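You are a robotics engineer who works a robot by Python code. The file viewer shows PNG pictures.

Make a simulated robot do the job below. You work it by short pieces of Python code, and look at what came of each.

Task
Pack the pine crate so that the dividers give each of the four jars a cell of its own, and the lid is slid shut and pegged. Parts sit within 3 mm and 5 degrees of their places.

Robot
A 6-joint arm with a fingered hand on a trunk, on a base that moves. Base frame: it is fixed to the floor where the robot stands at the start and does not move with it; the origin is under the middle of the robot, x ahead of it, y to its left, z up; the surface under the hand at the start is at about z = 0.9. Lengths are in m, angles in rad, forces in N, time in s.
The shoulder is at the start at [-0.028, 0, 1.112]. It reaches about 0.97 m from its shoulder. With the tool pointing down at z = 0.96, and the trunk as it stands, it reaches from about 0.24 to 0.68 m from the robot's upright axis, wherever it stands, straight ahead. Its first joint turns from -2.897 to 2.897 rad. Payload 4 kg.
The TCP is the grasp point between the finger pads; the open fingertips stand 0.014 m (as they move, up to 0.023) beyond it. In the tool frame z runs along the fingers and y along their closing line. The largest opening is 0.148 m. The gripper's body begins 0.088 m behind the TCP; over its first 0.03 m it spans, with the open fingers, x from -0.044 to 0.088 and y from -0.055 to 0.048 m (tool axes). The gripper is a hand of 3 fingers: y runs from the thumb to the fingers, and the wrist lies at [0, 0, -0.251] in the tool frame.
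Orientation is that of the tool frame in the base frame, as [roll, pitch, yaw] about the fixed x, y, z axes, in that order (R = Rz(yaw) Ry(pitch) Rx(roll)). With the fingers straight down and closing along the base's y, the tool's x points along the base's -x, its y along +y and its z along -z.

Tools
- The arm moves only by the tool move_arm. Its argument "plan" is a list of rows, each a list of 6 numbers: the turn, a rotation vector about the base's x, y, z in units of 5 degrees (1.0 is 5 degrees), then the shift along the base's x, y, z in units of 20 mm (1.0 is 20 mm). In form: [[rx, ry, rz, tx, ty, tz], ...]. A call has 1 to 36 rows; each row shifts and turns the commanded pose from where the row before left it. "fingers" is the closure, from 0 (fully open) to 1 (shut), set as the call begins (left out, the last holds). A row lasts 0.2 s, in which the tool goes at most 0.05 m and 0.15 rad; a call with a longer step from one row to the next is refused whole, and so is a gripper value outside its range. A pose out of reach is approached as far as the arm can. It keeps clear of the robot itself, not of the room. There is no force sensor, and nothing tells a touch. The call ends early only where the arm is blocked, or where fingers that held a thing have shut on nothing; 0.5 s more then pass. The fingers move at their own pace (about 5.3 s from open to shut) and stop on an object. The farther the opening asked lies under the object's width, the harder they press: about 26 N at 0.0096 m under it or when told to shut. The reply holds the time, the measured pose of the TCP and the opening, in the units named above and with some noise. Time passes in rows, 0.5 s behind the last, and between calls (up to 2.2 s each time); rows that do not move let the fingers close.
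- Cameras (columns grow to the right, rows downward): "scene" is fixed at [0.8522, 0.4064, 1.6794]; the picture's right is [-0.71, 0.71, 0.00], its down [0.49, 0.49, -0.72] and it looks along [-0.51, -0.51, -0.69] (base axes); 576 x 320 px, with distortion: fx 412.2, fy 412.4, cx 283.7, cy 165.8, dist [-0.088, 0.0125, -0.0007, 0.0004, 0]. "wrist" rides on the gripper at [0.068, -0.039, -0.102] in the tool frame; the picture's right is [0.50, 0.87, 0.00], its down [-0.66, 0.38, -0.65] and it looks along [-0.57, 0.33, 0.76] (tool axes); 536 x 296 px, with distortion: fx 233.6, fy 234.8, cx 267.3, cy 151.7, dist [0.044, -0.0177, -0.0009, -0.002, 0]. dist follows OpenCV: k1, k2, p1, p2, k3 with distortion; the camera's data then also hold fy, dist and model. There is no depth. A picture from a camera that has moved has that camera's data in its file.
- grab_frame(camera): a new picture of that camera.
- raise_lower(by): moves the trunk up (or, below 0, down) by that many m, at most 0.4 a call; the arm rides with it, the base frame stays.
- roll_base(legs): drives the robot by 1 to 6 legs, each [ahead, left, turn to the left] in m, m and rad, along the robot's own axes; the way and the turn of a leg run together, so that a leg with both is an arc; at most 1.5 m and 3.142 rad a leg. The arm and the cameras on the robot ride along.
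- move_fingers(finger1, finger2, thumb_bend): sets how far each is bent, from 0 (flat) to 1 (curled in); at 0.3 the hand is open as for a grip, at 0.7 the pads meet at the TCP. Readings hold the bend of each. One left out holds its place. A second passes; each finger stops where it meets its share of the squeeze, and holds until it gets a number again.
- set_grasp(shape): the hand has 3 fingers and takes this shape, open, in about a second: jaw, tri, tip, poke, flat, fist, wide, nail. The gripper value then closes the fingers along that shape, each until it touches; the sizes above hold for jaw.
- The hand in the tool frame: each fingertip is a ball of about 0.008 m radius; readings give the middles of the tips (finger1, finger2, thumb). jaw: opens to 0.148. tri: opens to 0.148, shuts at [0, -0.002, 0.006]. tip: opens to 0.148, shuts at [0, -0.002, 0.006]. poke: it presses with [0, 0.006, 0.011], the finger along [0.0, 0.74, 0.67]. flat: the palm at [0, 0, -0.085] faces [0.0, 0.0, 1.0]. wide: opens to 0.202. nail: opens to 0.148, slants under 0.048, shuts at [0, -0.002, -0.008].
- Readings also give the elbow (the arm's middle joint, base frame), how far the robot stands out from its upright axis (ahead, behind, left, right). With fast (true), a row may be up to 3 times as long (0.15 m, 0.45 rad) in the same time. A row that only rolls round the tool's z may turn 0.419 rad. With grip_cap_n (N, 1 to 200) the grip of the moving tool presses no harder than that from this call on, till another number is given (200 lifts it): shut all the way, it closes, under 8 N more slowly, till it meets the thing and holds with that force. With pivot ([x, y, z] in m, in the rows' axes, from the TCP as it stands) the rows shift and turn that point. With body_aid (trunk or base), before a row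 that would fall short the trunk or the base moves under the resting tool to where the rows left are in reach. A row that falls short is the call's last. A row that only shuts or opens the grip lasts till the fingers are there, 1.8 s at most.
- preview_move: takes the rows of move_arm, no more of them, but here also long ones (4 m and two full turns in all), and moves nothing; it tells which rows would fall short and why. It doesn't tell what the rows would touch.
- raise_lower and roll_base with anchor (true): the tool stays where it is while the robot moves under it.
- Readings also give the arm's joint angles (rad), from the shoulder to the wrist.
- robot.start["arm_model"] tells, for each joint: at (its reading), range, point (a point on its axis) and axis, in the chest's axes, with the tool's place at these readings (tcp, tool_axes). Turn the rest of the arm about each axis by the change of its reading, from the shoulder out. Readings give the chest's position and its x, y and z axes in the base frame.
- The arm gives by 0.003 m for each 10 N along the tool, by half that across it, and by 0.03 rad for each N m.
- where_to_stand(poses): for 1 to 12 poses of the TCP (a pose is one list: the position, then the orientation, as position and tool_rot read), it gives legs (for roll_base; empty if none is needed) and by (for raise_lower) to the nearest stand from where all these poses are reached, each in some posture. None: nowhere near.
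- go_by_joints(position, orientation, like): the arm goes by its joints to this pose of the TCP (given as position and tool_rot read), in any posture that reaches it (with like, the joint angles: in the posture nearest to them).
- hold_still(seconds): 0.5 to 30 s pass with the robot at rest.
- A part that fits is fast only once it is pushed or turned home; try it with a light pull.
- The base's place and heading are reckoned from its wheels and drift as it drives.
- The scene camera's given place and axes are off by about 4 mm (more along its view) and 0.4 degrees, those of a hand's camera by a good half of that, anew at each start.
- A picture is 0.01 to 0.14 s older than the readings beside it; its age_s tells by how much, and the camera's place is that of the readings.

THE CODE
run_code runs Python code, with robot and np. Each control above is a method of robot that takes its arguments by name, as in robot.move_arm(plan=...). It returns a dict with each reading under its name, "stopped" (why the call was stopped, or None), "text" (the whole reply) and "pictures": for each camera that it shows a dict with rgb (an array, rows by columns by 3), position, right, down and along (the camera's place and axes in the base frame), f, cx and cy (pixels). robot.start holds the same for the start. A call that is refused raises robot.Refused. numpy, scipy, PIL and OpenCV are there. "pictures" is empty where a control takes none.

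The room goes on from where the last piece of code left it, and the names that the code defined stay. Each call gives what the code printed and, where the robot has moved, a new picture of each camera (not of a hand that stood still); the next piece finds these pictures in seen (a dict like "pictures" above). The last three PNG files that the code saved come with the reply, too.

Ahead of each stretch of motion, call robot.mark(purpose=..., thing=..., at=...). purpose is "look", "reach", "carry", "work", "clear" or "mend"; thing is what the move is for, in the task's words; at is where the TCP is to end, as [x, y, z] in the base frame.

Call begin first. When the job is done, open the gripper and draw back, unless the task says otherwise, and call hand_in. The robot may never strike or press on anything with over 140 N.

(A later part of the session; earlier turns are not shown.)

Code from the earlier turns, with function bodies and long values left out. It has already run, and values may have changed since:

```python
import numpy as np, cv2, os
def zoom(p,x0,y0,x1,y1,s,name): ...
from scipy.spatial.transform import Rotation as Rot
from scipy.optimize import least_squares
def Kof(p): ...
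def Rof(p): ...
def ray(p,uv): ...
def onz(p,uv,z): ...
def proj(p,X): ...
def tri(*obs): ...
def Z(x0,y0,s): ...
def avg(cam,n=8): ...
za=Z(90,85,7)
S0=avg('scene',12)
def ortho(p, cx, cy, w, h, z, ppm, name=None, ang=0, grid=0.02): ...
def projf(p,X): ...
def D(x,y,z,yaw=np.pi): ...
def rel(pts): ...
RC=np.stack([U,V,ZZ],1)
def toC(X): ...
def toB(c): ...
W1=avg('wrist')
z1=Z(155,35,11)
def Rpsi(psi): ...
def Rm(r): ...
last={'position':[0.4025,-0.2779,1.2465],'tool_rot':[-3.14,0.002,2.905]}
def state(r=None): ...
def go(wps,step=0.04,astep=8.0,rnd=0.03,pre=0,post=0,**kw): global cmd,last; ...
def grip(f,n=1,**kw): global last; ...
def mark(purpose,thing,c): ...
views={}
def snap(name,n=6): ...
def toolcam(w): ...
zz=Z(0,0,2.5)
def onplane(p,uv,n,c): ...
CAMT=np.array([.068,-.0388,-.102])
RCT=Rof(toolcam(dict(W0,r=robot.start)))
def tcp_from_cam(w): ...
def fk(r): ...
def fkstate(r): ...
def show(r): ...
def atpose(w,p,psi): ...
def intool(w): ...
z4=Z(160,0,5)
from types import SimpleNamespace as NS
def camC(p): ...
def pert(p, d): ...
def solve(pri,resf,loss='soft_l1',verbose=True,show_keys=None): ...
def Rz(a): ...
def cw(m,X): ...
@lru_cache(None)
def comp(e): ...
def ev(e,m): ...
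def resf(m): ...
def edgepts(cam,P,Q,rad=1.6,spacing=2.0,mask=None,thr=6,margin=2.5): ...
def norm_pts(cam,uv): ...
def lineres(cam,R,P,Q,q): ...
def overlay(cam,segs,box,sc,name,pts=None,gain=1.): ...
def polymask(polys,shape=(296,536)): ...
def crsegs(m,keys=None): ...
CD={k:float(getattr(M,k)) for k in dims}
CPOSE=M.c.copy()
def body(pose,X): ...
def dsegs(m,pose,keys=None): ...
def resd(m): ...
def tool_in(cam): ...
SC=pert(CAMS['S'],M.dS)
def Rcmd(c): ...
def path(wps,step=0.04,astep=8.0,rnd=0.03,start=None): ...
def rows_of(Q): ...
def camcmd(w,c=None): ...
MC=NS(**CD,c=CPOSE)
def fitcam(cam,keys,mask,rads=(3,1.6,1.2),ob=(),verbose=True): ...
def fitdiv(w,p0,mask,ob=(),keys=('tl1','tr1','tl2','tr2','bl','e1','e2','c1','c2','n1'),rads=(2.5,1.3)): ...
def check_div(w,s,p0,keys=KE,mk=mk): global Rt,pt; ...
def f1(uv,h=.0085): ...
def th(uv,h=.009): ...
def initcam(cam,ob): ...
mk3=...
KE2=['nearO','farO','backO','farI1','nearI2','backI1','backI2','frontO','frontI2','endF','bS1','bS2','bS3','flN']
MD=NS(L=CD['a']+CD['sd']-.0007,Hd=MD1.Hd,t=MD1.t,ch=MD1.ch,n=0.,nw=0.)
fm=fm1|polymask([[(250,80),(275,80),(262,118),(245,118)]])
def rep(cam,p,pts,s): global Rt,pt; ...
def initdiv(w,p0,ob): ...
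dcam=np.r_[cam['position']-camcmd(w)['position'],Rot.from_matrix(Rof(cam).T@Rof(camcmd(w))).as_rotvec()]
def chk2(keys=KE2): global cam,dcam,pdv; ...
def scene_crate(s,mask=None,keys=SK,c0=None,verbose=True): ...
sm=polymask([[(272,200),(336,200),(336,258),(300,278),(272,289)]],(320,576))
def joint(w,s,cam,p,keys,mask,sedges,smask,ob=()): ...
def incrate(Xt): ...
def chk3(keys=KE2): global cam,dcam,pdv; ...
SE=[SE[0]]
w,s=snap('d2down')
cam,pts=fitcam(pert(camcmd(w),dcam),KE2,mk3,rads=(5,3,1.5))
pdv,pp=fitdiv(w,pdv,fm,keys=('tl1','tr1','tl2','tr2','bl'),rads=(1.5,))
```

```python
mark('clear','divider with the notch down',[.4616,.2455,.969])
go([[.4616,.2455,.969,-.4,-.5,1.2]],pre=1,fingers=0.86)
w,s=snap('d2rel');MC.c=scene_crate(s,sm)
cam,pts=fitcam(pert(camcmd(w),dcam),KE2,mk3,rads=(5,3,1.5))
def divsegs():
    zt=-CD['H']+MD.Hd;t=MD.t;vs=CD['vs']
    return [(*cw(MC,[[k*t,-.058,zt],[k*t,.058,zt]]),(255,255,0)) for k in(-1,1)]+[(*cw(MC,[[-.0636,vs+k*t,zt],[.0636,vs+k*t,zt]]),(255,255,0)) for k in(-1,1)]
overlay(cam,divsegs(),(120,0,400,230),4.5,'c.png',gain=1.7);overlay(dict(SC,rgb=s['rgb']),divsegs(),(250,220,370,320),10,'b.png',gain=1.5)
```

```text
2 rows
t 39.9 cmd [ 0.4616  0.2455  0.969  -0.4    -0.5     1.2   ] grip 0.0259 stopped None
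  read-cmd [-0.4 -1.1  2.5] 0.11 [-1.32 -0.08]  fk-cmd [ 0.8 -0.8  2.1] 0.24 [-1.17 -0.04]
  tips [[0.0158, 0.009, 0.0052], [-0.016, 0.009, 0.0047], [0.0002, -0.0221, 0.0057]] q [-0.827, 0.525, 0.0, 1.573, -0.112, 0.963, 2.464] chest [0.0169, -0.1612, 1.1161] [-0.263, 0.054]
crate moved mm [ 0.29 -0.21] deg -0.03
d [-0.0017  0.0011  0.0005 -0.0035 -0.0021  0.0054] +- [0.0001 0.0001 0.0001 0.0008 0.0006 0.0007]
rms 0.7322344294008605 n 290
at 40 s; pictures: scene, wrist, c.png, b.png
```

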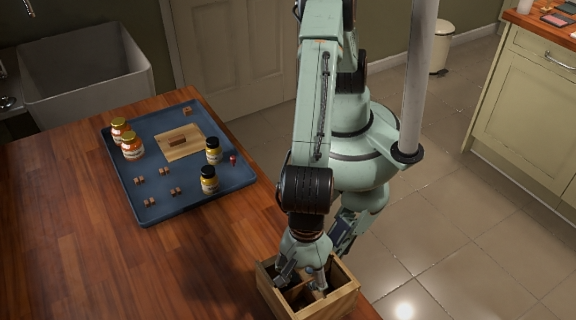

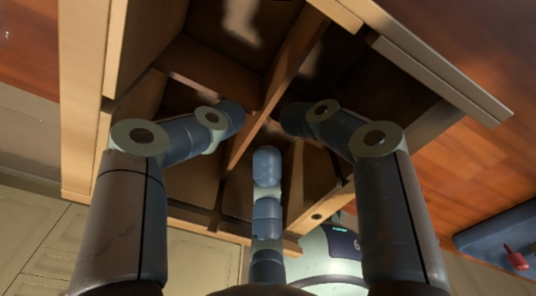

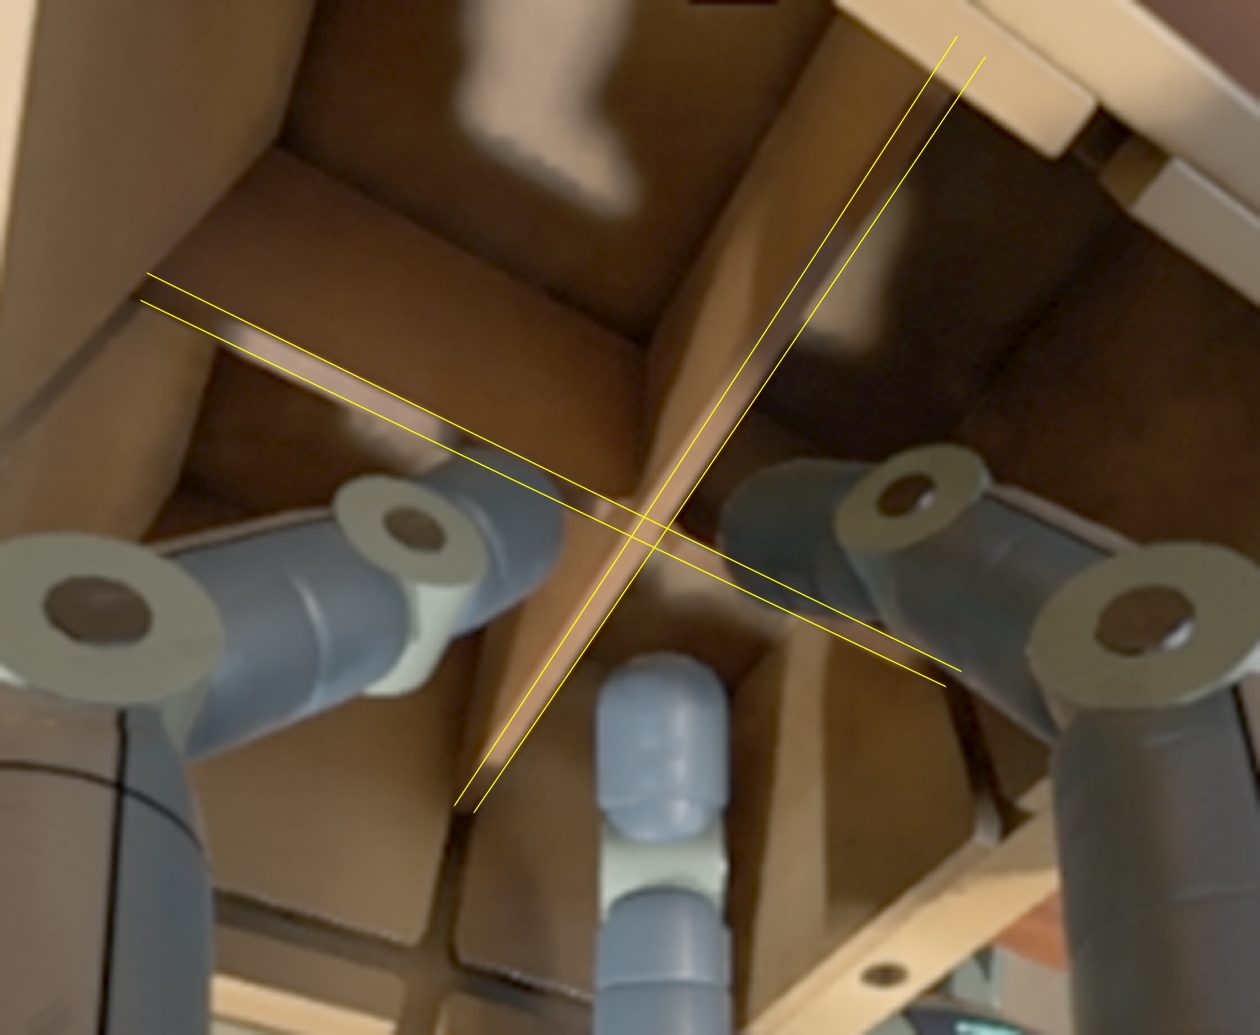

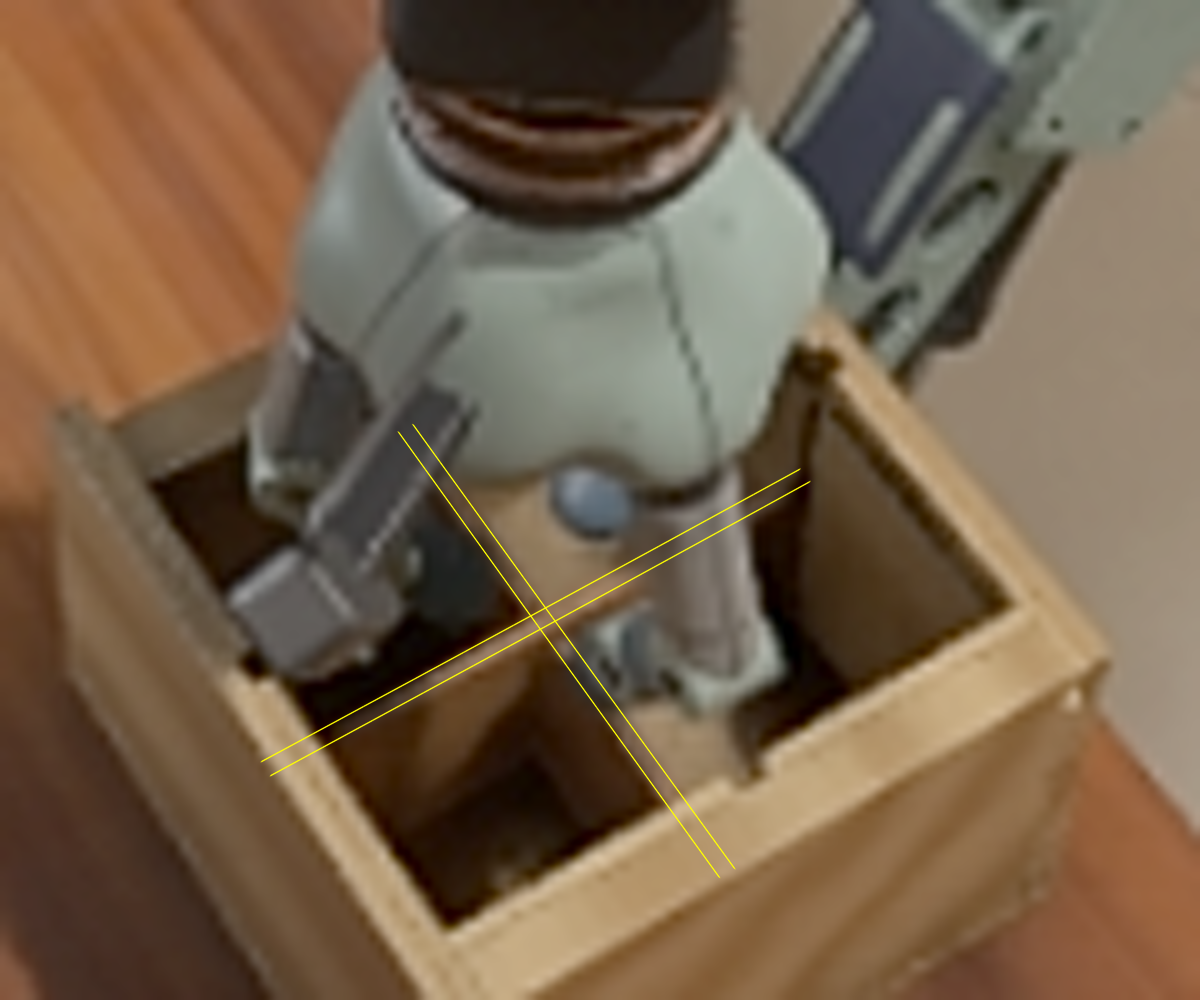

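```python
CAMT0=CAMT.copy()
def circ(c,r,n=48):
    a=np.linspace(0,2*np.pi,n+1);P=np.array(c)+r*np.c_[np.cos(a),np.sin(a),0*a];return P
def polysegs(P,col=(0,255,0)): return [(a,b,col) for a,b in zip(P[:-1],P[1:])]
def ballsegs(cam,c,r,col):
    d=np.array(c)-cam['position'];d/=np.linalg.norm(d);a=np.cross(d,[0,0,1]);a/=np.linalg.norm(a);b=np.cross(d,a);t=np.linspace(0,2*np.pi,25)
    return polysegs(np.array(c)+r*(np.outer(np.cos(t),a)+np.outer(np.sin(t),b)),col)
for nm,ww,tips,box,sc in[('a.png',views['d1hover'][0],views['d1hover'][0]['r']['fingertips'],(170,80,370,210),6),('b.png',W1,robot.start['fingertips'],(40,20,500,260),3)]:
    t=intool(ww);t['position']=np.array([.0711,-.0399,-.102]);sg=[]
    for p in tips: sg+=ballsegs(t,p,.008,(0,255,0))+ballsegs(t,np.array(p)+[0,0,.003],.008,(255,0,0))
    overlay(t,sg,box,sc,nm)
zoom(views['d2hover'][0],170,170,280,296,8,'c.png')
```

```text
at 40 s; pictures: a.png, b.png, c.png
```

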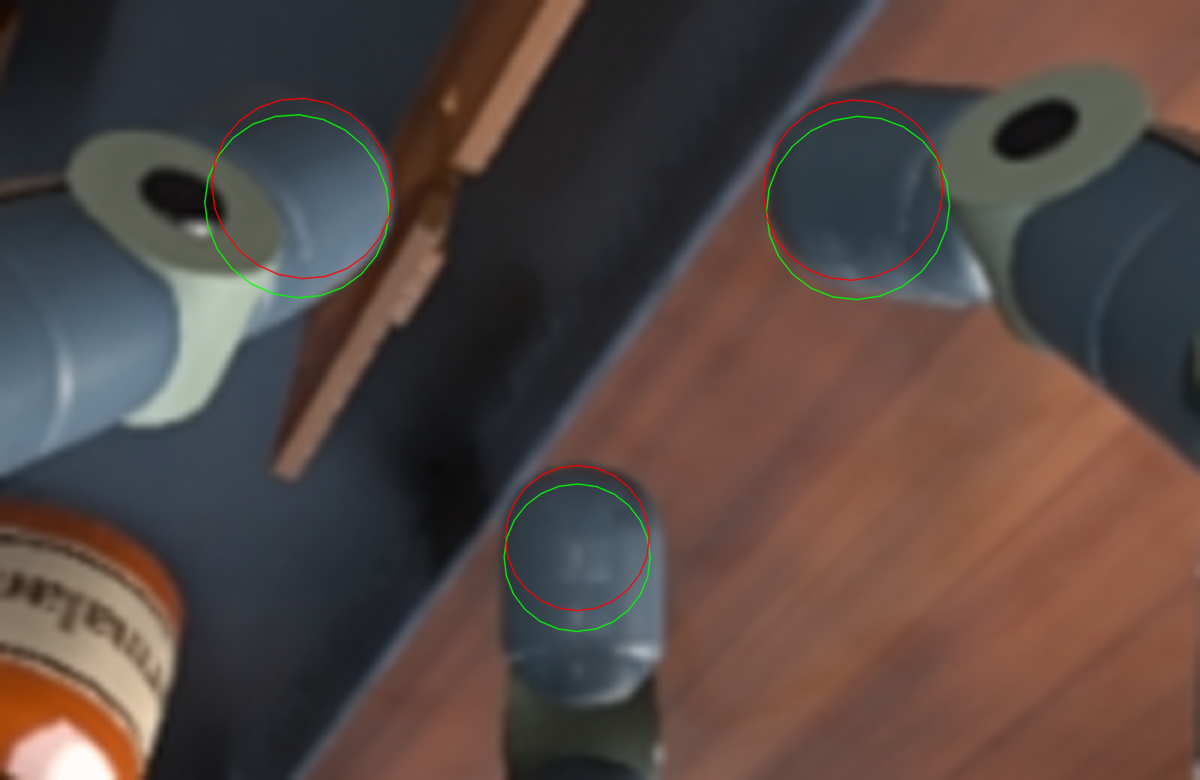

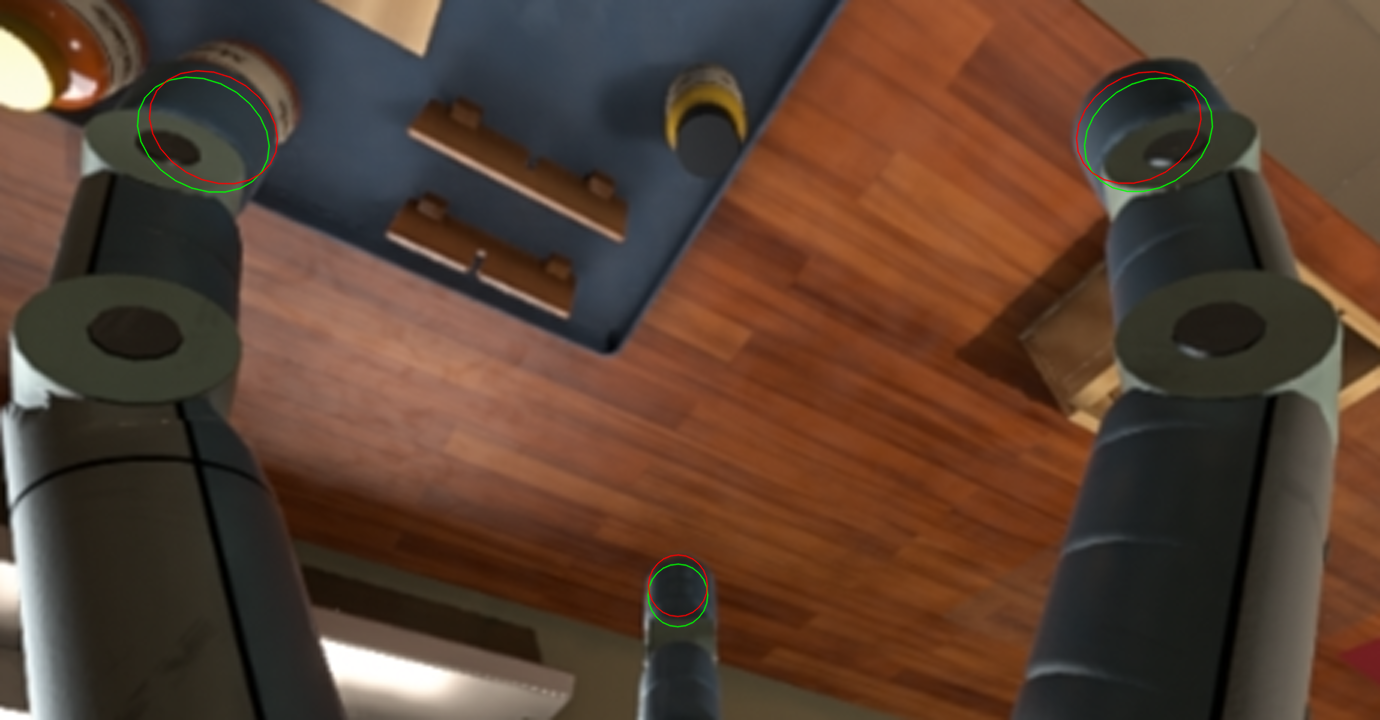

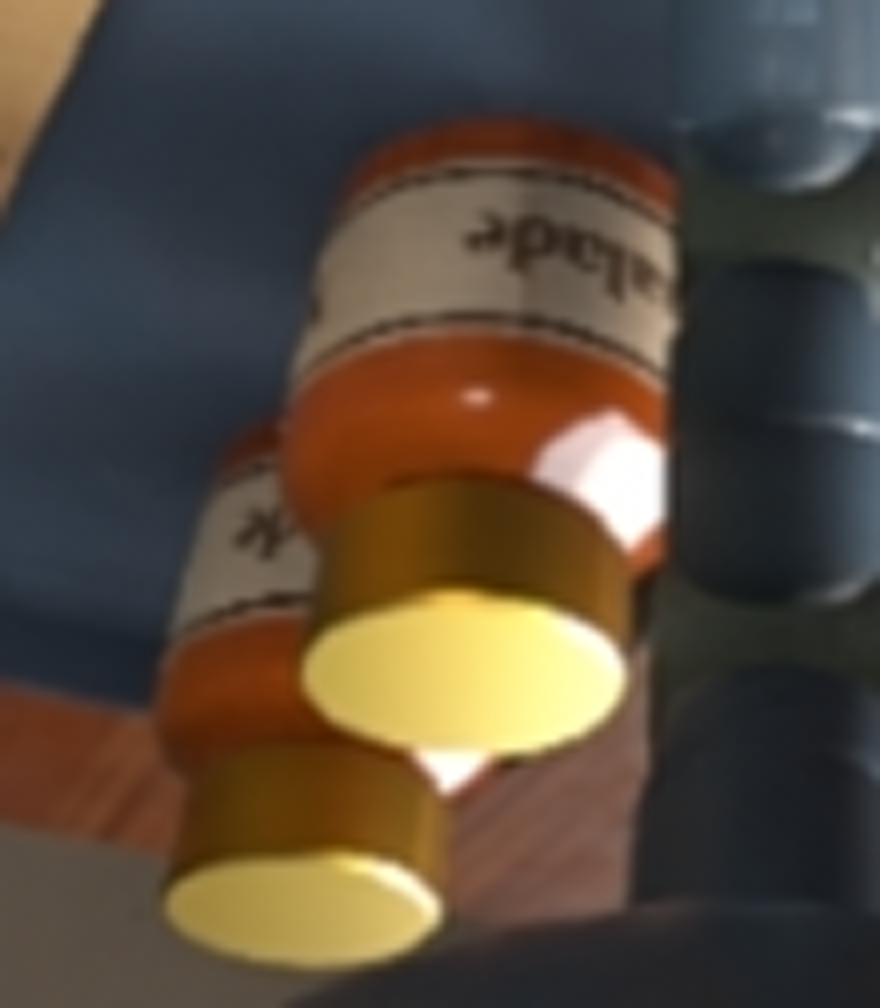

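```python
CAMT=np.array([.0711,-.0399,-.104]);sh=np.array([-.0011,.0024,.0023])
CPOSE[:3]+=sh;MC.c=MC.c.copy();MC.c[:3]+=sh;SC['position']=SC['position']+sh;print(CPOSE,MC.c)
def camfk(w):
    p,R=fk(w['r']);p=toC(p);R=RC.T@R;t=dict(w);t['position']=p+R@CAMT;t['right'],t['down'],t['along']=RCT@R.T;return t
zoom(views['d2crate'][0],430,140,536,260,9,'a.png');zoom(views['d2hover'][0],0,0,200,230,5,'b.png');zoom(views['d1lift'][0],0,20,150,190,6,'c.png')
```

```text
[0.4647 0.2543 0.9957 0.0004] [ 0.465   0.2541  0.9957 -0.0001]
at 40 s; pictures: a.png, b.png, c.png
```

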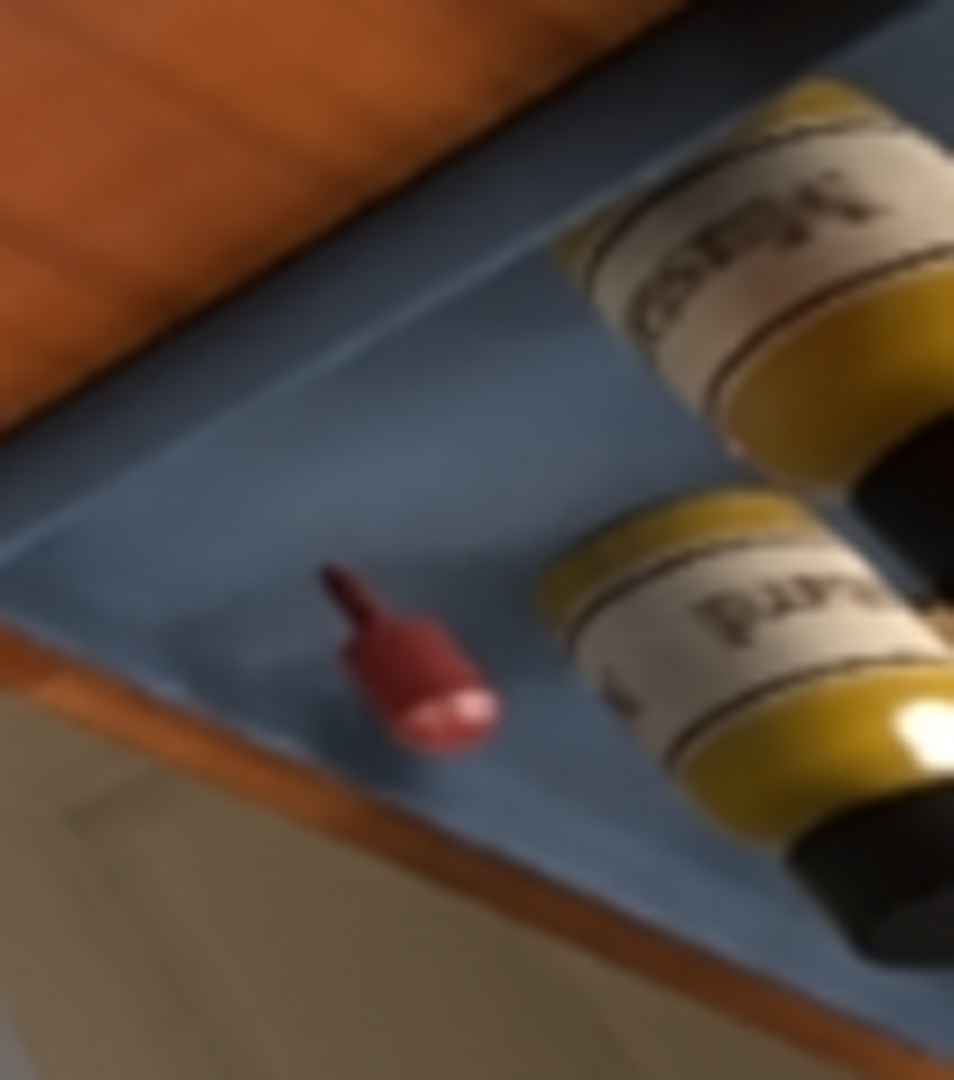

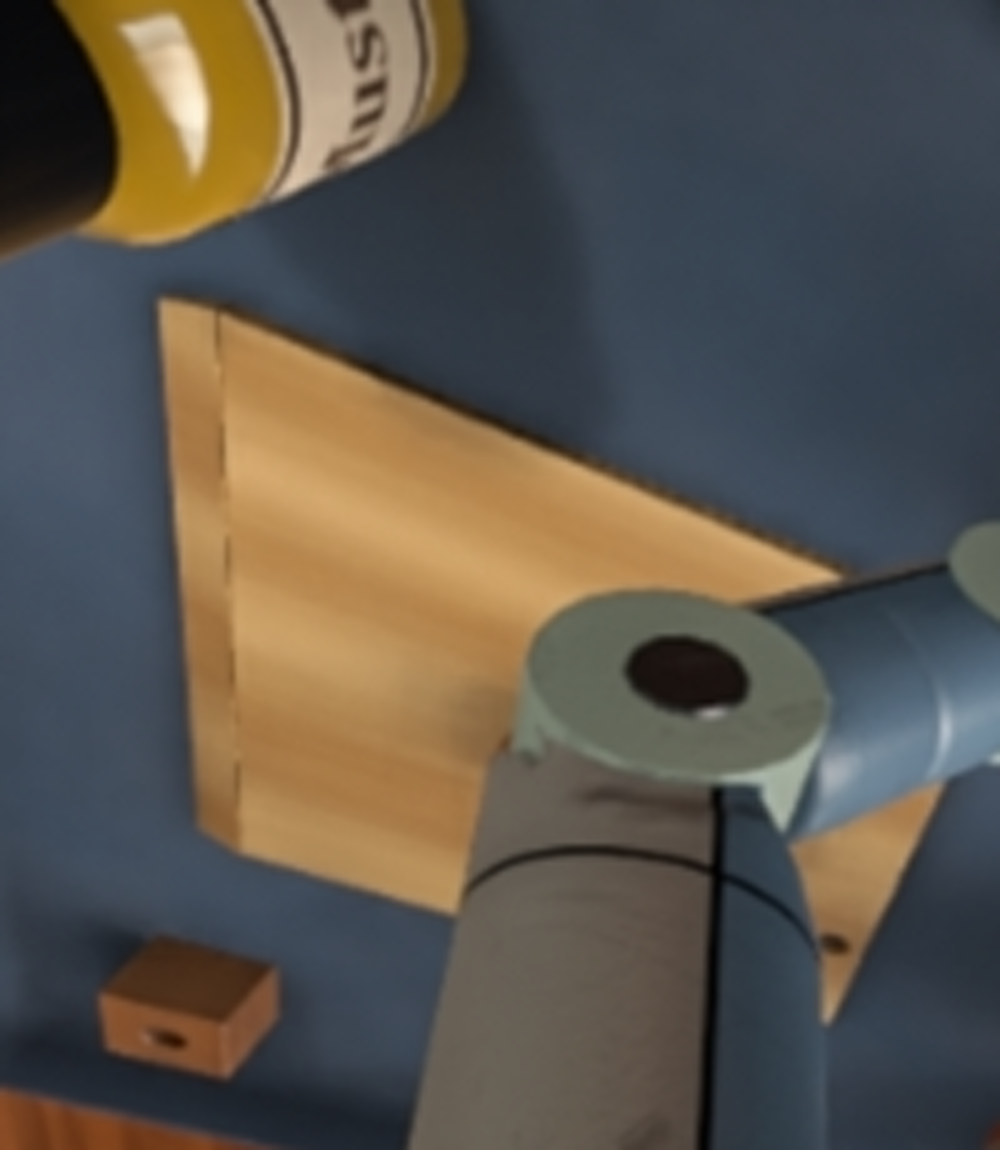

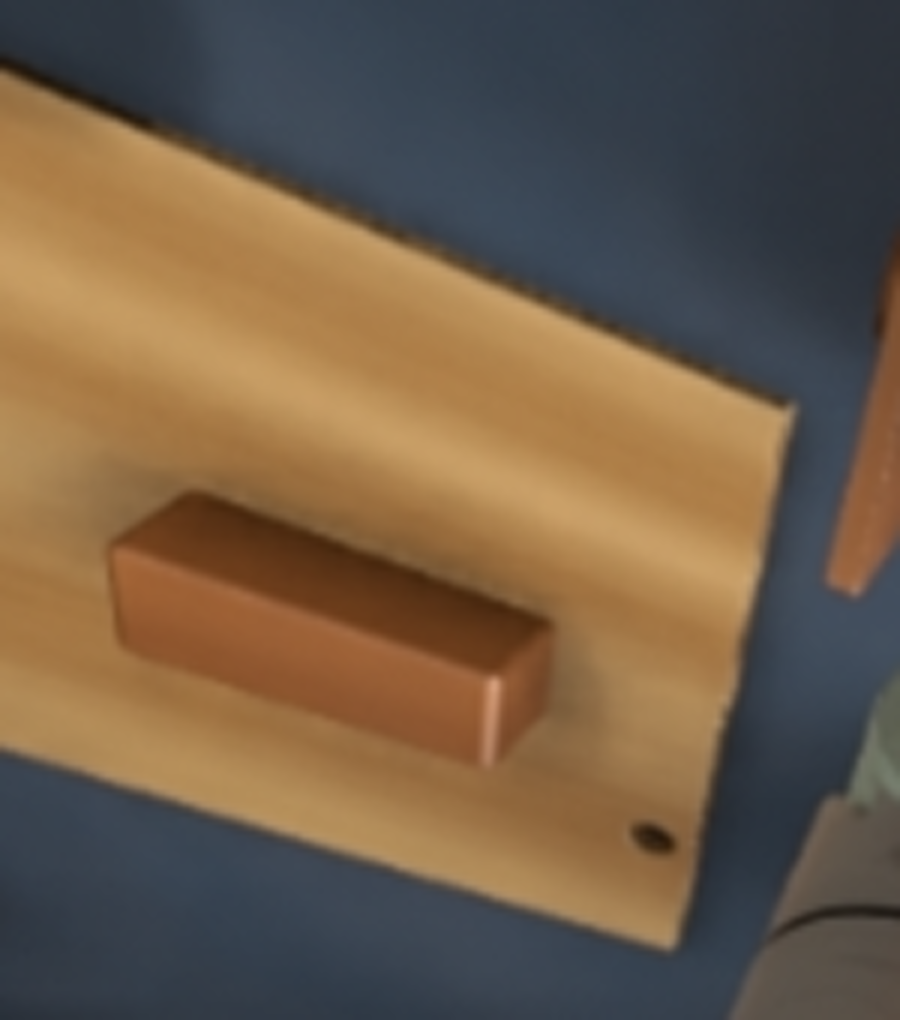

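```python
W1['r']=LOGR={'joint angles':[0.08,-0.176,0.0,1.686,0.012,1.489,-1.651],'chest axes':[[0.9624,-0.2303,-0.1438],[0.2326,0.9726,-0.0005],[0.14,-0.0329,0.9896]]}
BC={'S':SC,'h2':camfk(views['d2hover'][0]),'l1':camfk(views['d1lift'][0]),'c2':camfk(views['d2crate'][0]),'W1':camfk(W1)}
zl=Z(140,100,14);zj=Z(200,130,14);zh=Z(0,0,5);zl1=Z(0,20,6);zc2=Z(430,140,9);zm=Z(170,170,8)
FE={'lidhole':{'S':zl(266,572),'h2':zh(834,944),'l1':zl1(653,839)},'lidFR':{'S':zl(190,512),'h2':zh(829,1027),'l1':zl1(676,952)},'lidFL':{'S':zl(406,877),'l1':zl1(793,411),'W1':z1(286,48)},'lidNR':{'S':zl(765,312),'h2':zh(198,829)},
'blockhole':{'S':zl(660,129),'h2':zh(163,1038)},'hA':{'S':zl(378,540),'l1':zl1(487,770)},'hB':{'S':zl(410,604),'l1':zl1(495,677)},'hC':{'S':zl(636,534),'l1':zl1(107,546)},'hD':{'S':zl(604,472),'l1':zl1(118,648)},
'j1':{'S':za(198,258),'h2':zm(302,910),'W1':zz(102,105)},'j2':{'S':za(272,352),'h2':zm(463,674)},'j4':{'S':zj(111,562),'W1':zz(689,172)},
'pegtop':{'S':zj(459,383),'c2':zc2(448,720)},'pegtip':{'S':zj(470,510),'c2':zc2(332,570)}}
CP=cw(NS(c=CPOSE),[[x*.07,y*.07,0] for x in(-1,1) for y in(-1,1)]);CPuv=projf(SC,CP)
pb={'dS':(np.zeros(6),np.array([.004]*3+[.005]*3))}
for k in BC:
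    if k!='S':pb['d'+k]=(np.zeros(6),np.array([.0007]*3+[.003]*3))
for f,o in FE.items(): pb[f]=(tri(*[(BC[k],uv) for k,uv in o.items()])[0],.05)
def rb(m):
    cs={k:pert(c,getattr(m,'d'+k)) for k,c in BC.items()}
    return np.concatenate([(projf(cs[k],getattr(m,f))[0]-uv)/.35 for f,o in FE.items() for k,uv in o.items()]+[(projf(cs['S'],CP)-CPuv).ravel()/.15])
MB,_=solve(pb,rb)
ST=pert(SC,MB.dS);ST['rgb']=S0['rgb']
print('j3',onz(ST,zj(174,156),MB.j4[2]))
c=pert(BC['h2'],MB.dh2)
print('big cap dia',np.linalg.norm(onz(c,zm(302,672),MB.j2[2])-onz(c,zm(626,678),MB.j2[2])),'small cap dia',np.linalg.norm(onz(ST,zj(14,566),MB.j4[2])-onz(ST,zj(208,555),MB.j4[2])))
def jarsegs(top,rc,hc,rb,zs,z0=.903):
    t=np.array(top);return polysegs(circ(t,rc,24))+polysegs(circ(t-[0,0,hc],rc,24))+polysegs(circ([t[0],t[1],t[2]-zs],rb,24),(255,255,0))+polysegs(circ([t[0],t[1],z0],rb,24),(255,255,0))
j3=onz(ST,zj(174,156),MB.j4[2])
sg=jarsegs(MB.j1,.0195,.016,.028,.03)+jarsegs(MB.j2,.0195,.016,.028,.03)+jarsegs(j3,.017,.016,.022,.028)+jarsegs(MB.j4,.017,.016,.022,.028)
overlay(ST,sg,(100,110,250,200),9,'a.png');overlay(c,sg,(170,170,280,296),8,'b.png');overlay(pert(BC['c2'],MB.dc2),sg,(430,140,536,260),8,'c.png')
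```

```text
dS [-0.0007  0.0018 -0.0003 -0.0023 -0.0008  0.0007] +- [0.0018 0.0011 0.0018 0.0018 0.0026 0.0011]
dh2 [ 0.0001 -0.0002 -0.0001  0.001   0.0003  0.0009] +- [0.0006 0.0007 0.0006 0.0024 0.0028 0.0024]
dl1 [-0.      0.0001 -0.0001  0.0002 -0.001  -0.0011] +- [0.0006 0.0007 0.0007 0.0023 0.0028 0.0028]
dc2 [-0.0002  0.      0.     -0.0003  0.0007 -0.0016] +- [0.0007 0.0007 0.0007 0.0029 0.0028 0.0023]
dW1 [-0.0002  0.0003 -0.      0.0024  0.0017  0.0024] +- [0.0007 0.0007 0.0007 0.0027 0.0022 0.0029]
lidhole [ 0.5609 -0.3865  0.9064] +- [0.0009 0.0043 0.0034]
lidFR [ 0.568  -0.4199  0.9052] +- [0.0009 0.0051 0.0036]
lidFL [ 0.5679 -0.284   0.9047] +- [0.0007 0.0013 0.0017]
lidNR [ 0.4372 -0.4114  0.9086] +- [0.0035 0.0084 0.0058]
blockhole [ 0.4376 -0.4706  0.9233] +- [0.0024 0.0067 0.0037]
hA [ 0.5415 -0.3621  0.9235] +- [0.0023 0.0065 0.0052]
hB [ 0.5429 -0.3369  0.9265] +- [0.002  0.0051 0.0045]
hC [ 0.4928 -0.3413  0.9235] +- [0.0019 0.0033 0.0028]
hD [ 0.4918 -0.3633  0.9224] +- [0.002  0.0038 0.003 ]
j1 [ 0.6491 -0.4479  0.974 ] +- [0.0009 0.0018 0.0013]
j2 [ 0.64   -0.3658  0.9749] +- [0.001  0.0026 0.0016]
j4 [ 0.5061 -0.1291  0.9725] +- [0.0008 0.0011 0.0014]
pegtop [ 0.4165 -0.1817  0.932 ] +- [0.0019 0.0051 0.0041]
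pegtip [ 0.417  -0.181   0.8995] +- [0.0021 0.0056 0.0048]
rms 0.54554133469295 n 72
j3 [ 0.4509 -0.2263  0.9725]
big cap dia 0.0412819741831745 small cap dia 0.03437034328274657
at 40 s; pictures: a.png, b.png, c.png
```

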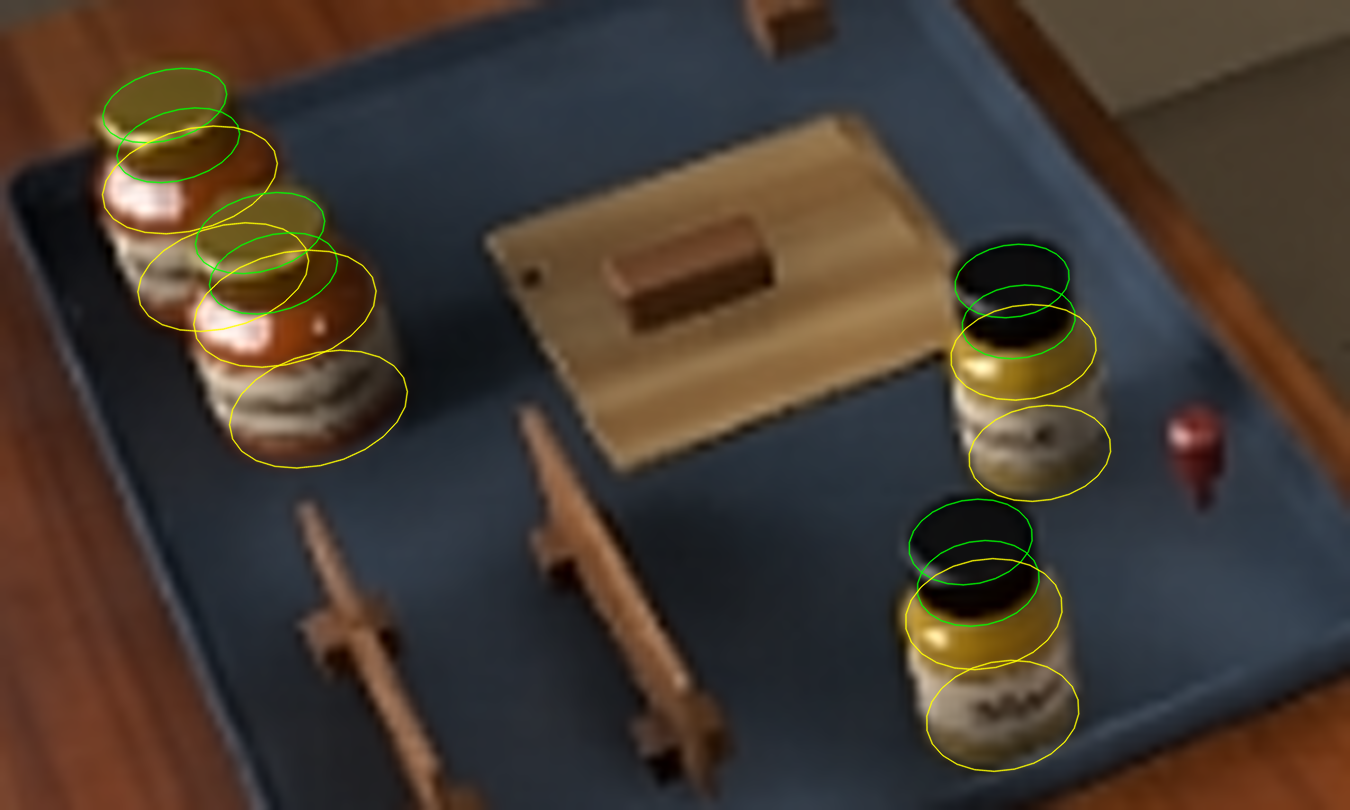

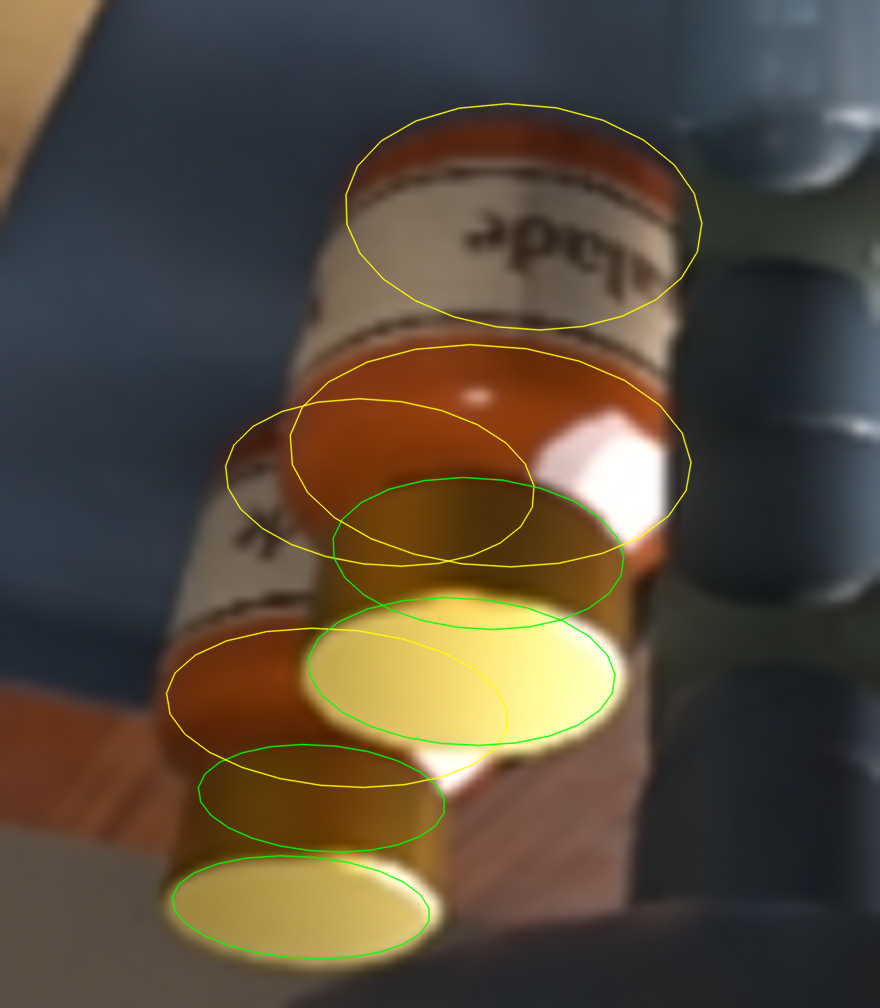

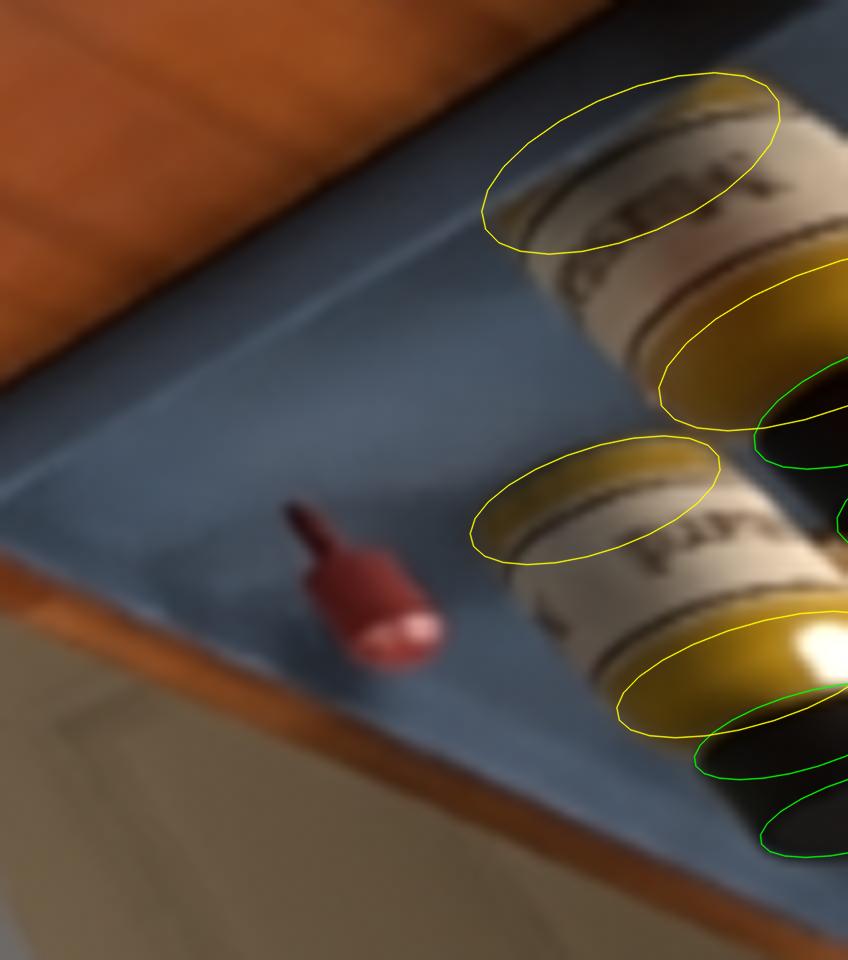

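```python
t=intool(w)
print('r=.029 f1 PIP',f1(zz(996,333)),'DIP',f1(zz(856,253)),'outer',f1(zz(903,240)))
print('r=.029 th PIP',th(zz(316,332)),'DIP',th(zz(501,283)),th(zz(454,268)))
print('r=.0246 th PIP',th((138.5,135.5)),'DIP',th(z4(246,581)),'f1',f1(z4(1130,678)),f1(z4(863,526)))
print('open f1',f1(zz(1115,325)),f1(zz(1080,173)),'th',th(zz(212,327)),th(zz(240,173)))
def thumb_clear(rt,lean,depth,alpha,wu,wv,ztop_v,zjar=.977,off=(0,0),rad=.0088,dip=(.009,.0235),pip=(.027,.050)):
    # thumb centre line in its plane: (outward, up) from the tip
    P=np.array([[0,0],dip,pip]);a=np.radians(lean);P=P@np.array([[np.cos(a),np.sin(a)],[-np.sin(a),np.cos(a)]])
    L=np.concatenate([np.linspace(P[0],P[1],20),np.linspace(P[1],P[2],20)]);r=rt+L[:,0];z=zjar-depth+L[:,1];out=[]
    for c,wall,zt in((np.cos(np.radians(alpha)),wu+off[0],.9957),(np.sin(np.radians(alpha)),wv+off[1],ztop_v)):
        dx=wall-r*c;dz=z-zt;d=np.where(dz>0,np.hypot(np.maximum(dx,0),dz),dx);out.append(round((d.min()-rad)*1e3,1))
    return out
for lean in(0,6,8,10,12,14):
    print(lean,'big',thumb_clear(.0278,lean,.004,45,.031,.031,.9957),'small',[thumb_clear(.0245,lean,.004,al,.031,.025,.9828,zjar=.976) for al in(35,40,45)])
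```

```text
r=.029 f1 PIP [ 0.0558 -0.0411] DIP [ 0.0448 -0.0095] outer [ 0.0524 -0.012 ]
r=.029 th PIP [ 0.0567 -0.0421] DIP [ 0.0382 -0.0149] [ 0.046  -0.0165]
r=.0246 th PIP [ 0.0532 -0.0413] DIP [ 0.0343 -0.0141] f1 [ 0.0523 -0.04  ] [ 0.0403 -0.0089]
open f1 [ 0.0666 -0.047 ] [ 0.0778 -0.0158] th [ 0.0656 -0.0473] [ 0.0776 -0.0168]
0 big [np.float64(-4.0), np.float64(-4.0)] small [[np.float64(-5.8), np.float64(-0.4)], [np.float64(-4.1), np.float64(-2.4)], [np.float64(-2.3), np.float64(-4.2)]]
6 big [np.float64(-1.9), np.float64(-1.9)] small [[np.float64(-3.4), np.float64(0.4)], [np.float64(-1.8), np.float64(-1.5)], [np.float64(-0.1), np.float64(-3.3)]]
8 big [np.float64(-1.2), np.float64(-1.2)] small [[np.float64(-2.6), np.float64(0.6)], [np.float64(-1.1), np.float64(-1.2)], [np.float64(0.7), np.float64(-3.0)]]
10 big [np.float64(-0.6), np.float64(-0.6)] small [[np.float64(-1.9), np.float64(0.9)], [np.float64(-0.4), np.float64(-1.0)], [np.float64(1.3), np.float64(-2.7)]]
12 big [np.float64(-0.0), np.float64(-0.0)] small [[np.float64(-1.1), np.float64(1.1)], [np.float64(0.4), np.float64(-0.7)], [np.float64(2.0), np.float64(-2.4)]]
14 big [np.float64(0.6), np.float64(0.6)] small [[np.float64(-0.3), np.float64(1.4)], [np.float64(1.1), np.float64(-0.4)], [np.float64(2.7), np.float64(-2.1)]]
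at 40 s; pictures: none, as the robot has not moved
```

```python
e2=np.array([-.866,.5,0])
for r_,z_ in[(.0448,-.0095),(.0382,-.0149),(.0558,-.0411)]:print((projf(t,e2*r_+[0,0,z_])+.5)*2.5)
FD=[np.array([.866,.5,0]),e2,np.array([0,-1.,0])]
def hand_pts(rt):
    out=[]
    for i,e in enumerate(FD):
        dip=(rt+.0158,-.0093) if i<2 else(rt+.0095,-.0146);pip=(.056+(rt-.029)*.8,-.041)
        K=np.array([e*rt+[0,0,.0057],e*dip[0]+[0,0,dip[1]],e*pip[0]+[0,0,pip[1]]])
        out.append(np.r_[np.linspace(K[0],K[1],10),np.linspace(K[1],K[2],10)[1:]])
    return np.array(out)
a_,b_,vs_=CD['a'],CD['b'],CD['vs']
CELL={'FL':((a_+.0017)/2,(b_+vs_+.0017)/2,.0208),'NL':(-(a_+.0017)/2,(b_+vs_+.0017)/2,.0208),'FR':((a_+.0017)/2,(-b_+vs_-.0017)/2,.0175),'NR':(-(a_+.0017)/2,(-b_+vs_-.0017)/2,.0175)}
ZJ=-CD['H']+.071
def clear(P,others):
    def wall(dx,dz):return np.where(dz>0,np.hypot(np.maximum(dx,0),dz),np.maximum(dx,dz))
    d=[wall(a_-np.abs(P[...,0]),P[...,2]),wall(b_-P[...,1],P[...,2]),wall(b_+P[...,1],P[...,2]+CD['hf'])]
    for o in others:
        c=CELL[o];d.append(wall(np.hypot(P[...,0]-c[0],P[...,1]-c[1])-c[2],P[...,2]-ZJ))
    return np.min(d,0)-.0085
def RC_of(psi,tu,tv): return RC.T@Rcmd([0,0,0,psi,tu,tv])
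def best(cell,others,maxlean=10,mind=.004,psis=np.arange(-30,281,5),extra=.0005):
    c=CELL[cell];H=hand_pts(c[2]+.0075+extra)-[0,0,.0057];res=[];hs=np.arange(0,.03,.0005)
    for tu in np.arange(-10,11,2.):
        for tv in np.arange(-10,11,2.):
            if np.hypot(tu,tv)>maxlean+.1:continue
            Rl=Rot.from_rotvec(np.radians([tu,tv,0])).as_matrix()
            for psi in psis:
                P=H@(Rl@RC.T@Rpsi(psi)).T;P=P+[c[0]-np.sign(c[0])*.001,c[1]-np.sign(c[1])*.001,ZJ-mind-P[:,0,2].max()]
                cl=clear(P.reshape(-1,3)[None]+hs[:,None,None]*np.array([0,0,1]),others).min(1);bad=np.where(cl<0)[0];h=0 if not len(bad) else hs[min(bad[-1]+1,len(hs)-1)]
                res.append((round(h*1e3,1),round(float(np.hypot(tu,tv)),1),int(psi),float(tu),float(tv)))
    res.sort();return [tuple(float(x) for x in r) for r in res[:3]]
for cell,oth in[('FL',[]),('FL',['NL']),('FL',['FR']),('FL',['NL','FR','NR']),('FR',[]),('FR',['NR']),('FR',['FL','NL']),('FR',['FL','NL','NR'])]:
    print(cell,oth,'\n   upright',best(cell,oth,0),'\n   lean',best(cell,oth))
```

```text
[[666.2104 509.3328]]
[[665.9916 510.8691]]
[[665.6232 650.5653]]
FL [] 
   upright [(22.0, 0.0, 75.0, 0.0, 0.0), (22.0, 0.0, 195.0, 0.0, 0.0), (24.0, 0.0, 80.0, 0.0, 0.0)] 
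   lean [(19.0, 10.0, 75.0, 6.0, -8.0), (19.0, 10.0, 75.0, 8.0, -6.0), (19.0, 10.0, 195.0, 6.0, -8.0)]
FL ['NL'] 
   upright [(22.0, 0.0, 75.0, 0.0, 0.0), (22.0, 0.0, 195.0, 0.0, 0.0), (24.0, 0.0, 80.0, 0.0, 0.0)] 
   lean [(19.0, 10.0, 75.0, 6.0, -8.0), (19.0, 10.0, 75.0, 8.0, -6.0), (19.0, 10.0, 195.0, 6.0, -8.0)]
FL ['FR'] 
   upright [(22.0, 0.0, 75.0, 0.0, 0.0), (22.0, 0.0, 195.0, 0.0, 0.0), (24.0, 0.0, 80.0, 0.0, 0.0)] 
   lean [(19.0, 10.0, 75.0, 6.0, -8.0), (19.0, 10.0, 75.0, 8.0, -6.0), (19.0, 10.0, 195.0, 6.0, -8.0)]
FL ['NL', 'FR', 'NR'] 
   upright [(22.0, 0.0, 75.0, 0.0, 0.0), (22.0, 0.0, 195.0, 0.0, 0.0), (24.0, 0.0, 80.0, 0.0, 0.0)] 
   lean [(19.0, 10.0, 75.0, 6.0, -8.0), (19.0, 10.0, 75.0, 8.0, -6.0), (19.0, 10.0, 195.0, 6.0, -8.0)]
FR [] 
   upright [(13.5, 0.0, 225.0, 0.0, 0.0), (13.5, 0.0, 230.0, 0.0, 0.0), (16.0, 0.0, -20.0, 0.0, 0.0)] 
   lean [(3.5, 10.0, 230.0, -6.0, -8.0), (5.5, 8.9, 230.0, -4.0, -8.0), (6.5, 8.2, 230.0, -2.0, -8.0)]
FR ['NR'] 
   upright [(13.5, 0.0, 225.0, 0.0, 0.0), (13.5, 0.0, 230.0, 0.0, 0.0), (16.0, 0.0, -20.0, 0.0, 0.0)] 
   lean [(3.5, 10.0, 230.0, -6.0, -8.0), (5.5, 8.9, 230.0, -4.0, -8.0), (6.5, 8.2, 230.0, -2.0, -8.0)]
FR ['FL', 'NL'] 
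   upright [(13.5, 0.0, 225.0, 0.0, 0.0), (13.5, 0.0, 230.0, 0.0, 0.0), (16.0, 0.0, -20.0, 0.0, 0.0)] 
   lean [(7.0, 6.3, 230.0, -2.0, -6.0), (7.5, 6.0, 230.0, 0.0, -6.0), (7.5, 8.0, 230.0, 0.0, -8.0)]
FR ['FL', 'NL', 'NR'] 
   upright [(13.5, 0.0, 225.0, 0.0, 0.0), (13.5, 0.0, 230.0, 0.0, 0.0), (16.0, 0.0, -20.0, 0.0, 0.0)] 
   lean [(7.0, 6.3, 230.0, -2.0, -6.0), (7.5, 6.0, 230.0, 0.0, -6.0), (7.5, 8.0, 230.0, 0.0, -8.0)]
at 40 s; pictures: none, as the robot has not moved
```

```python
PS={'NL':np.arange(39,52,2),'FL':np.arange(307,316,2),'FR':np.arange(221,238,2),'NR':np.arange(123,140,2)}
for cell,oth in[('NL',[]),('FL',[]),('FL',['NL']),('NL',['FL']),('NL',['NR','FR']),('NL',['NR','FR','FL']),('FR',['NL']),('FR',['FL','NL']),('NR',['FL','NL','FR'])]:
    print(cell,oth,'up',best(cell,oth,0,psis=PS[cell],extra=0)[:1],'lean',best(cell,oth,11.4,psis=PS[cell],extra=0))
def ik(c,q0=None):
    q0=np.array(last['joint angles'] if q0 is None else q0,float);Rw=Rcmd(c);pw=toB(c[:3]);idx=[0,1,3,4,5,6]
    def f(x):
        q=q0.copy();q[idx]=x;p,R=fk({'joint angles':q,'chest axes':last['chest axes']});return np.r_[p-pw,Rot.from_matrix(R@Rw.T).as_rotvec()*.3]
    az=np.arctan2(c[1]+.153,c[0]-.083);x0=np.array([-az,.5,1.4,0,1.1,np.radians(90-c[3])+az]);r=least_squares(f,x0);return r.x.round(3),round(np.linalg.norm(r.fun),4)
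for c in([.4975,.2807,.975,312,7,-7],[.4975,.2807,1.075,312,7,-7],[.4975,.2807,.975,312,0,0],[.432,.2807,.975,45,7,7],[.432,.2807,1.08,45,7,7],[.649,-.448,.97,180,-10,0],[.649,-.448,1.06,180,-10,0],[.64,-.366,.97,45,7,7],[.64,-.366,1.06,45,7,7],[.64,-.366,1.06,0,10,0],[.64,-.366,1.06,-45,7,-7]):print(c,ik(c))
```

```text
NL [] up [(14.0, 0.0, 45.0, 0.0, 0.0)] lean [(2.0, 11.3, 45.0, 8.0, 8.0), (4.5, 10.8, 47.0, 4.0, 10.0), (5.5, 10.0, 45.0, 6.0, 8.0)]
FL [] up [(14.0, 0.0, 315.0, 0.0, 0.0)] lean [(2.0, 11.3, 315.0, 8.0, -8.0), (4.5, 10.8, 313.0, 4.0, -10.0), (5.5, 10.0, 315.0, 6.0, -8.0)]
FL ['NL'] up [(14.0, 0.0, 315.0, 0.0, 0.0)] lean [(7.0, 8.5, 315.0, 6.0, -6.0), (7.5, 10.0, 315.0, 8.0, -6.0), (8.0, 8.2, 313.0, 2.0, -8.0)]
NL ['FL'] up [(14.0, 0.0, 45.0, 0.0, 0.0)] lean [(6.5, 8.9, 43.0, 8.0, 4.0), (7.0, 8.5, 45.0, 6.0, 6.0), (7.0, 10.8, 43.0, 10.0, 4.0)]
NL ['NR', 'FR'] up [(14.0, 0.0, 45.0, 0.0, 0.0)] lean [(8.0, 8.2, 47.0, 2.0, 8.0), (8.0, 10.2, 47.0, 2.0, 10.0), (8.5, 8.9, 47.0, 4.0, 8.0)]
NL ['NR', 'FR', 'FL'] up [(14.0, 0.0, 45.0, 0.0, 0.0)] lean [(8.0, 8.2, 47.0, 2.0, 8.0), (8.5, 8.9, 47.0, 4.0, 8.0), (9.0, 7.2, 45.0, 4.0, 6.0)]
FR ['NL'] up [(10.0, 0.0, 227.0, 0.0, 0.0)] lean [(1.5, 11.3, 229.0, -8.0, -8.0), (2.0, 10.8, 231.0, -4.0, -10.0), (2.5, 10.8, 233.0, -4.0, -10.0)]
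FR ['FL', 'NL'] up [(10.0, 0.0, 227.0, 0.0, 0.0)] lean [(4.5, 10.2, 233.0, 2.0, -10.0), (4.5, 10.8, 233.0, 4.0, -10.0), (5.5, 8.0, 231.0, 0.0, -8.0)]
NR ['FL', 'NL', 'FR'] up [(10.0, 0.0, 133.0, 0.0, 0.0)] lean [(4.5, 10.2, 127.0, 2.0, 10.0), (4.5, 10.8, 127.0, 4.0, 10.0), (5.5, 8.0, 129.0, 0.0, 8.0)]
[0.4975, 0.2807, 0.975, 312, 7, -7] (array([-0.834,  0.534,  1.558, -0.161,  0.786, -2.947]), np.float64(0.0))
[0.4975, 0.2807, 1.075, 312, 7, -7] (array([-0.854,  0.429,  1.43 , -0.14 ,  1.019, -2.969]), np.float64(0.0))
[0.4975, 0.2807, 0.975, 312, 0, 0] (array([-0.832,  0.637,  1.353, -0.123,  1.057, -2.985]), np.float64(0.0))
[0.432, 0.2807, 0.975, 45, 7, 7] (array([-0.841,  0.527,  1.571,  0.08 ,  0.939,  1.576]), np.float64(0.0))
[0.432, 0.2807, 1.08, 45, 7, 7] (array([-0.862,  0.417,  1.435,  0.068,  1.183,  1.619]), np.float64(0.0))
[0.649, -0.448, 0.97, 180, -10, 0] (array([ 0.437,  0.669,  1.258, -0.116,  1.013, -1.941]), np.float64(0.0))
[0.649, -0.448, 1.06, 180, -10, 0] (array([ 0.447,  0.591,  1.134, -0.103,  1.213, -1.976]), np.float64(0.0))
[0.64, -0.366, 0.97, 45, 7, 7] (array([0.411, 0.717, 1.164, 0.125, 1.292, 0.332]), np.float64(0.0))
[0.64, -0.366, 1.06, 45, 7, 7] (array([0.419, 0.646, 1.03 , 0.121, 1.495, 0.349]), np.float64(0.0))
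[0.64, -0.366, 1.06, 0, 10, 0] (array([0.461, 0.572, 1.17 , 0.226, 1.354, 1.056]), np.float64(0.0))
[0.64, -0.366, 1.06, -45, 7, -7] (array([0.464, 0.473, 1.344, 0.25 , 1.15 , 1.804]), np.float64(0.0))
at 40 s; pictures: none, as the robot has not moved
```

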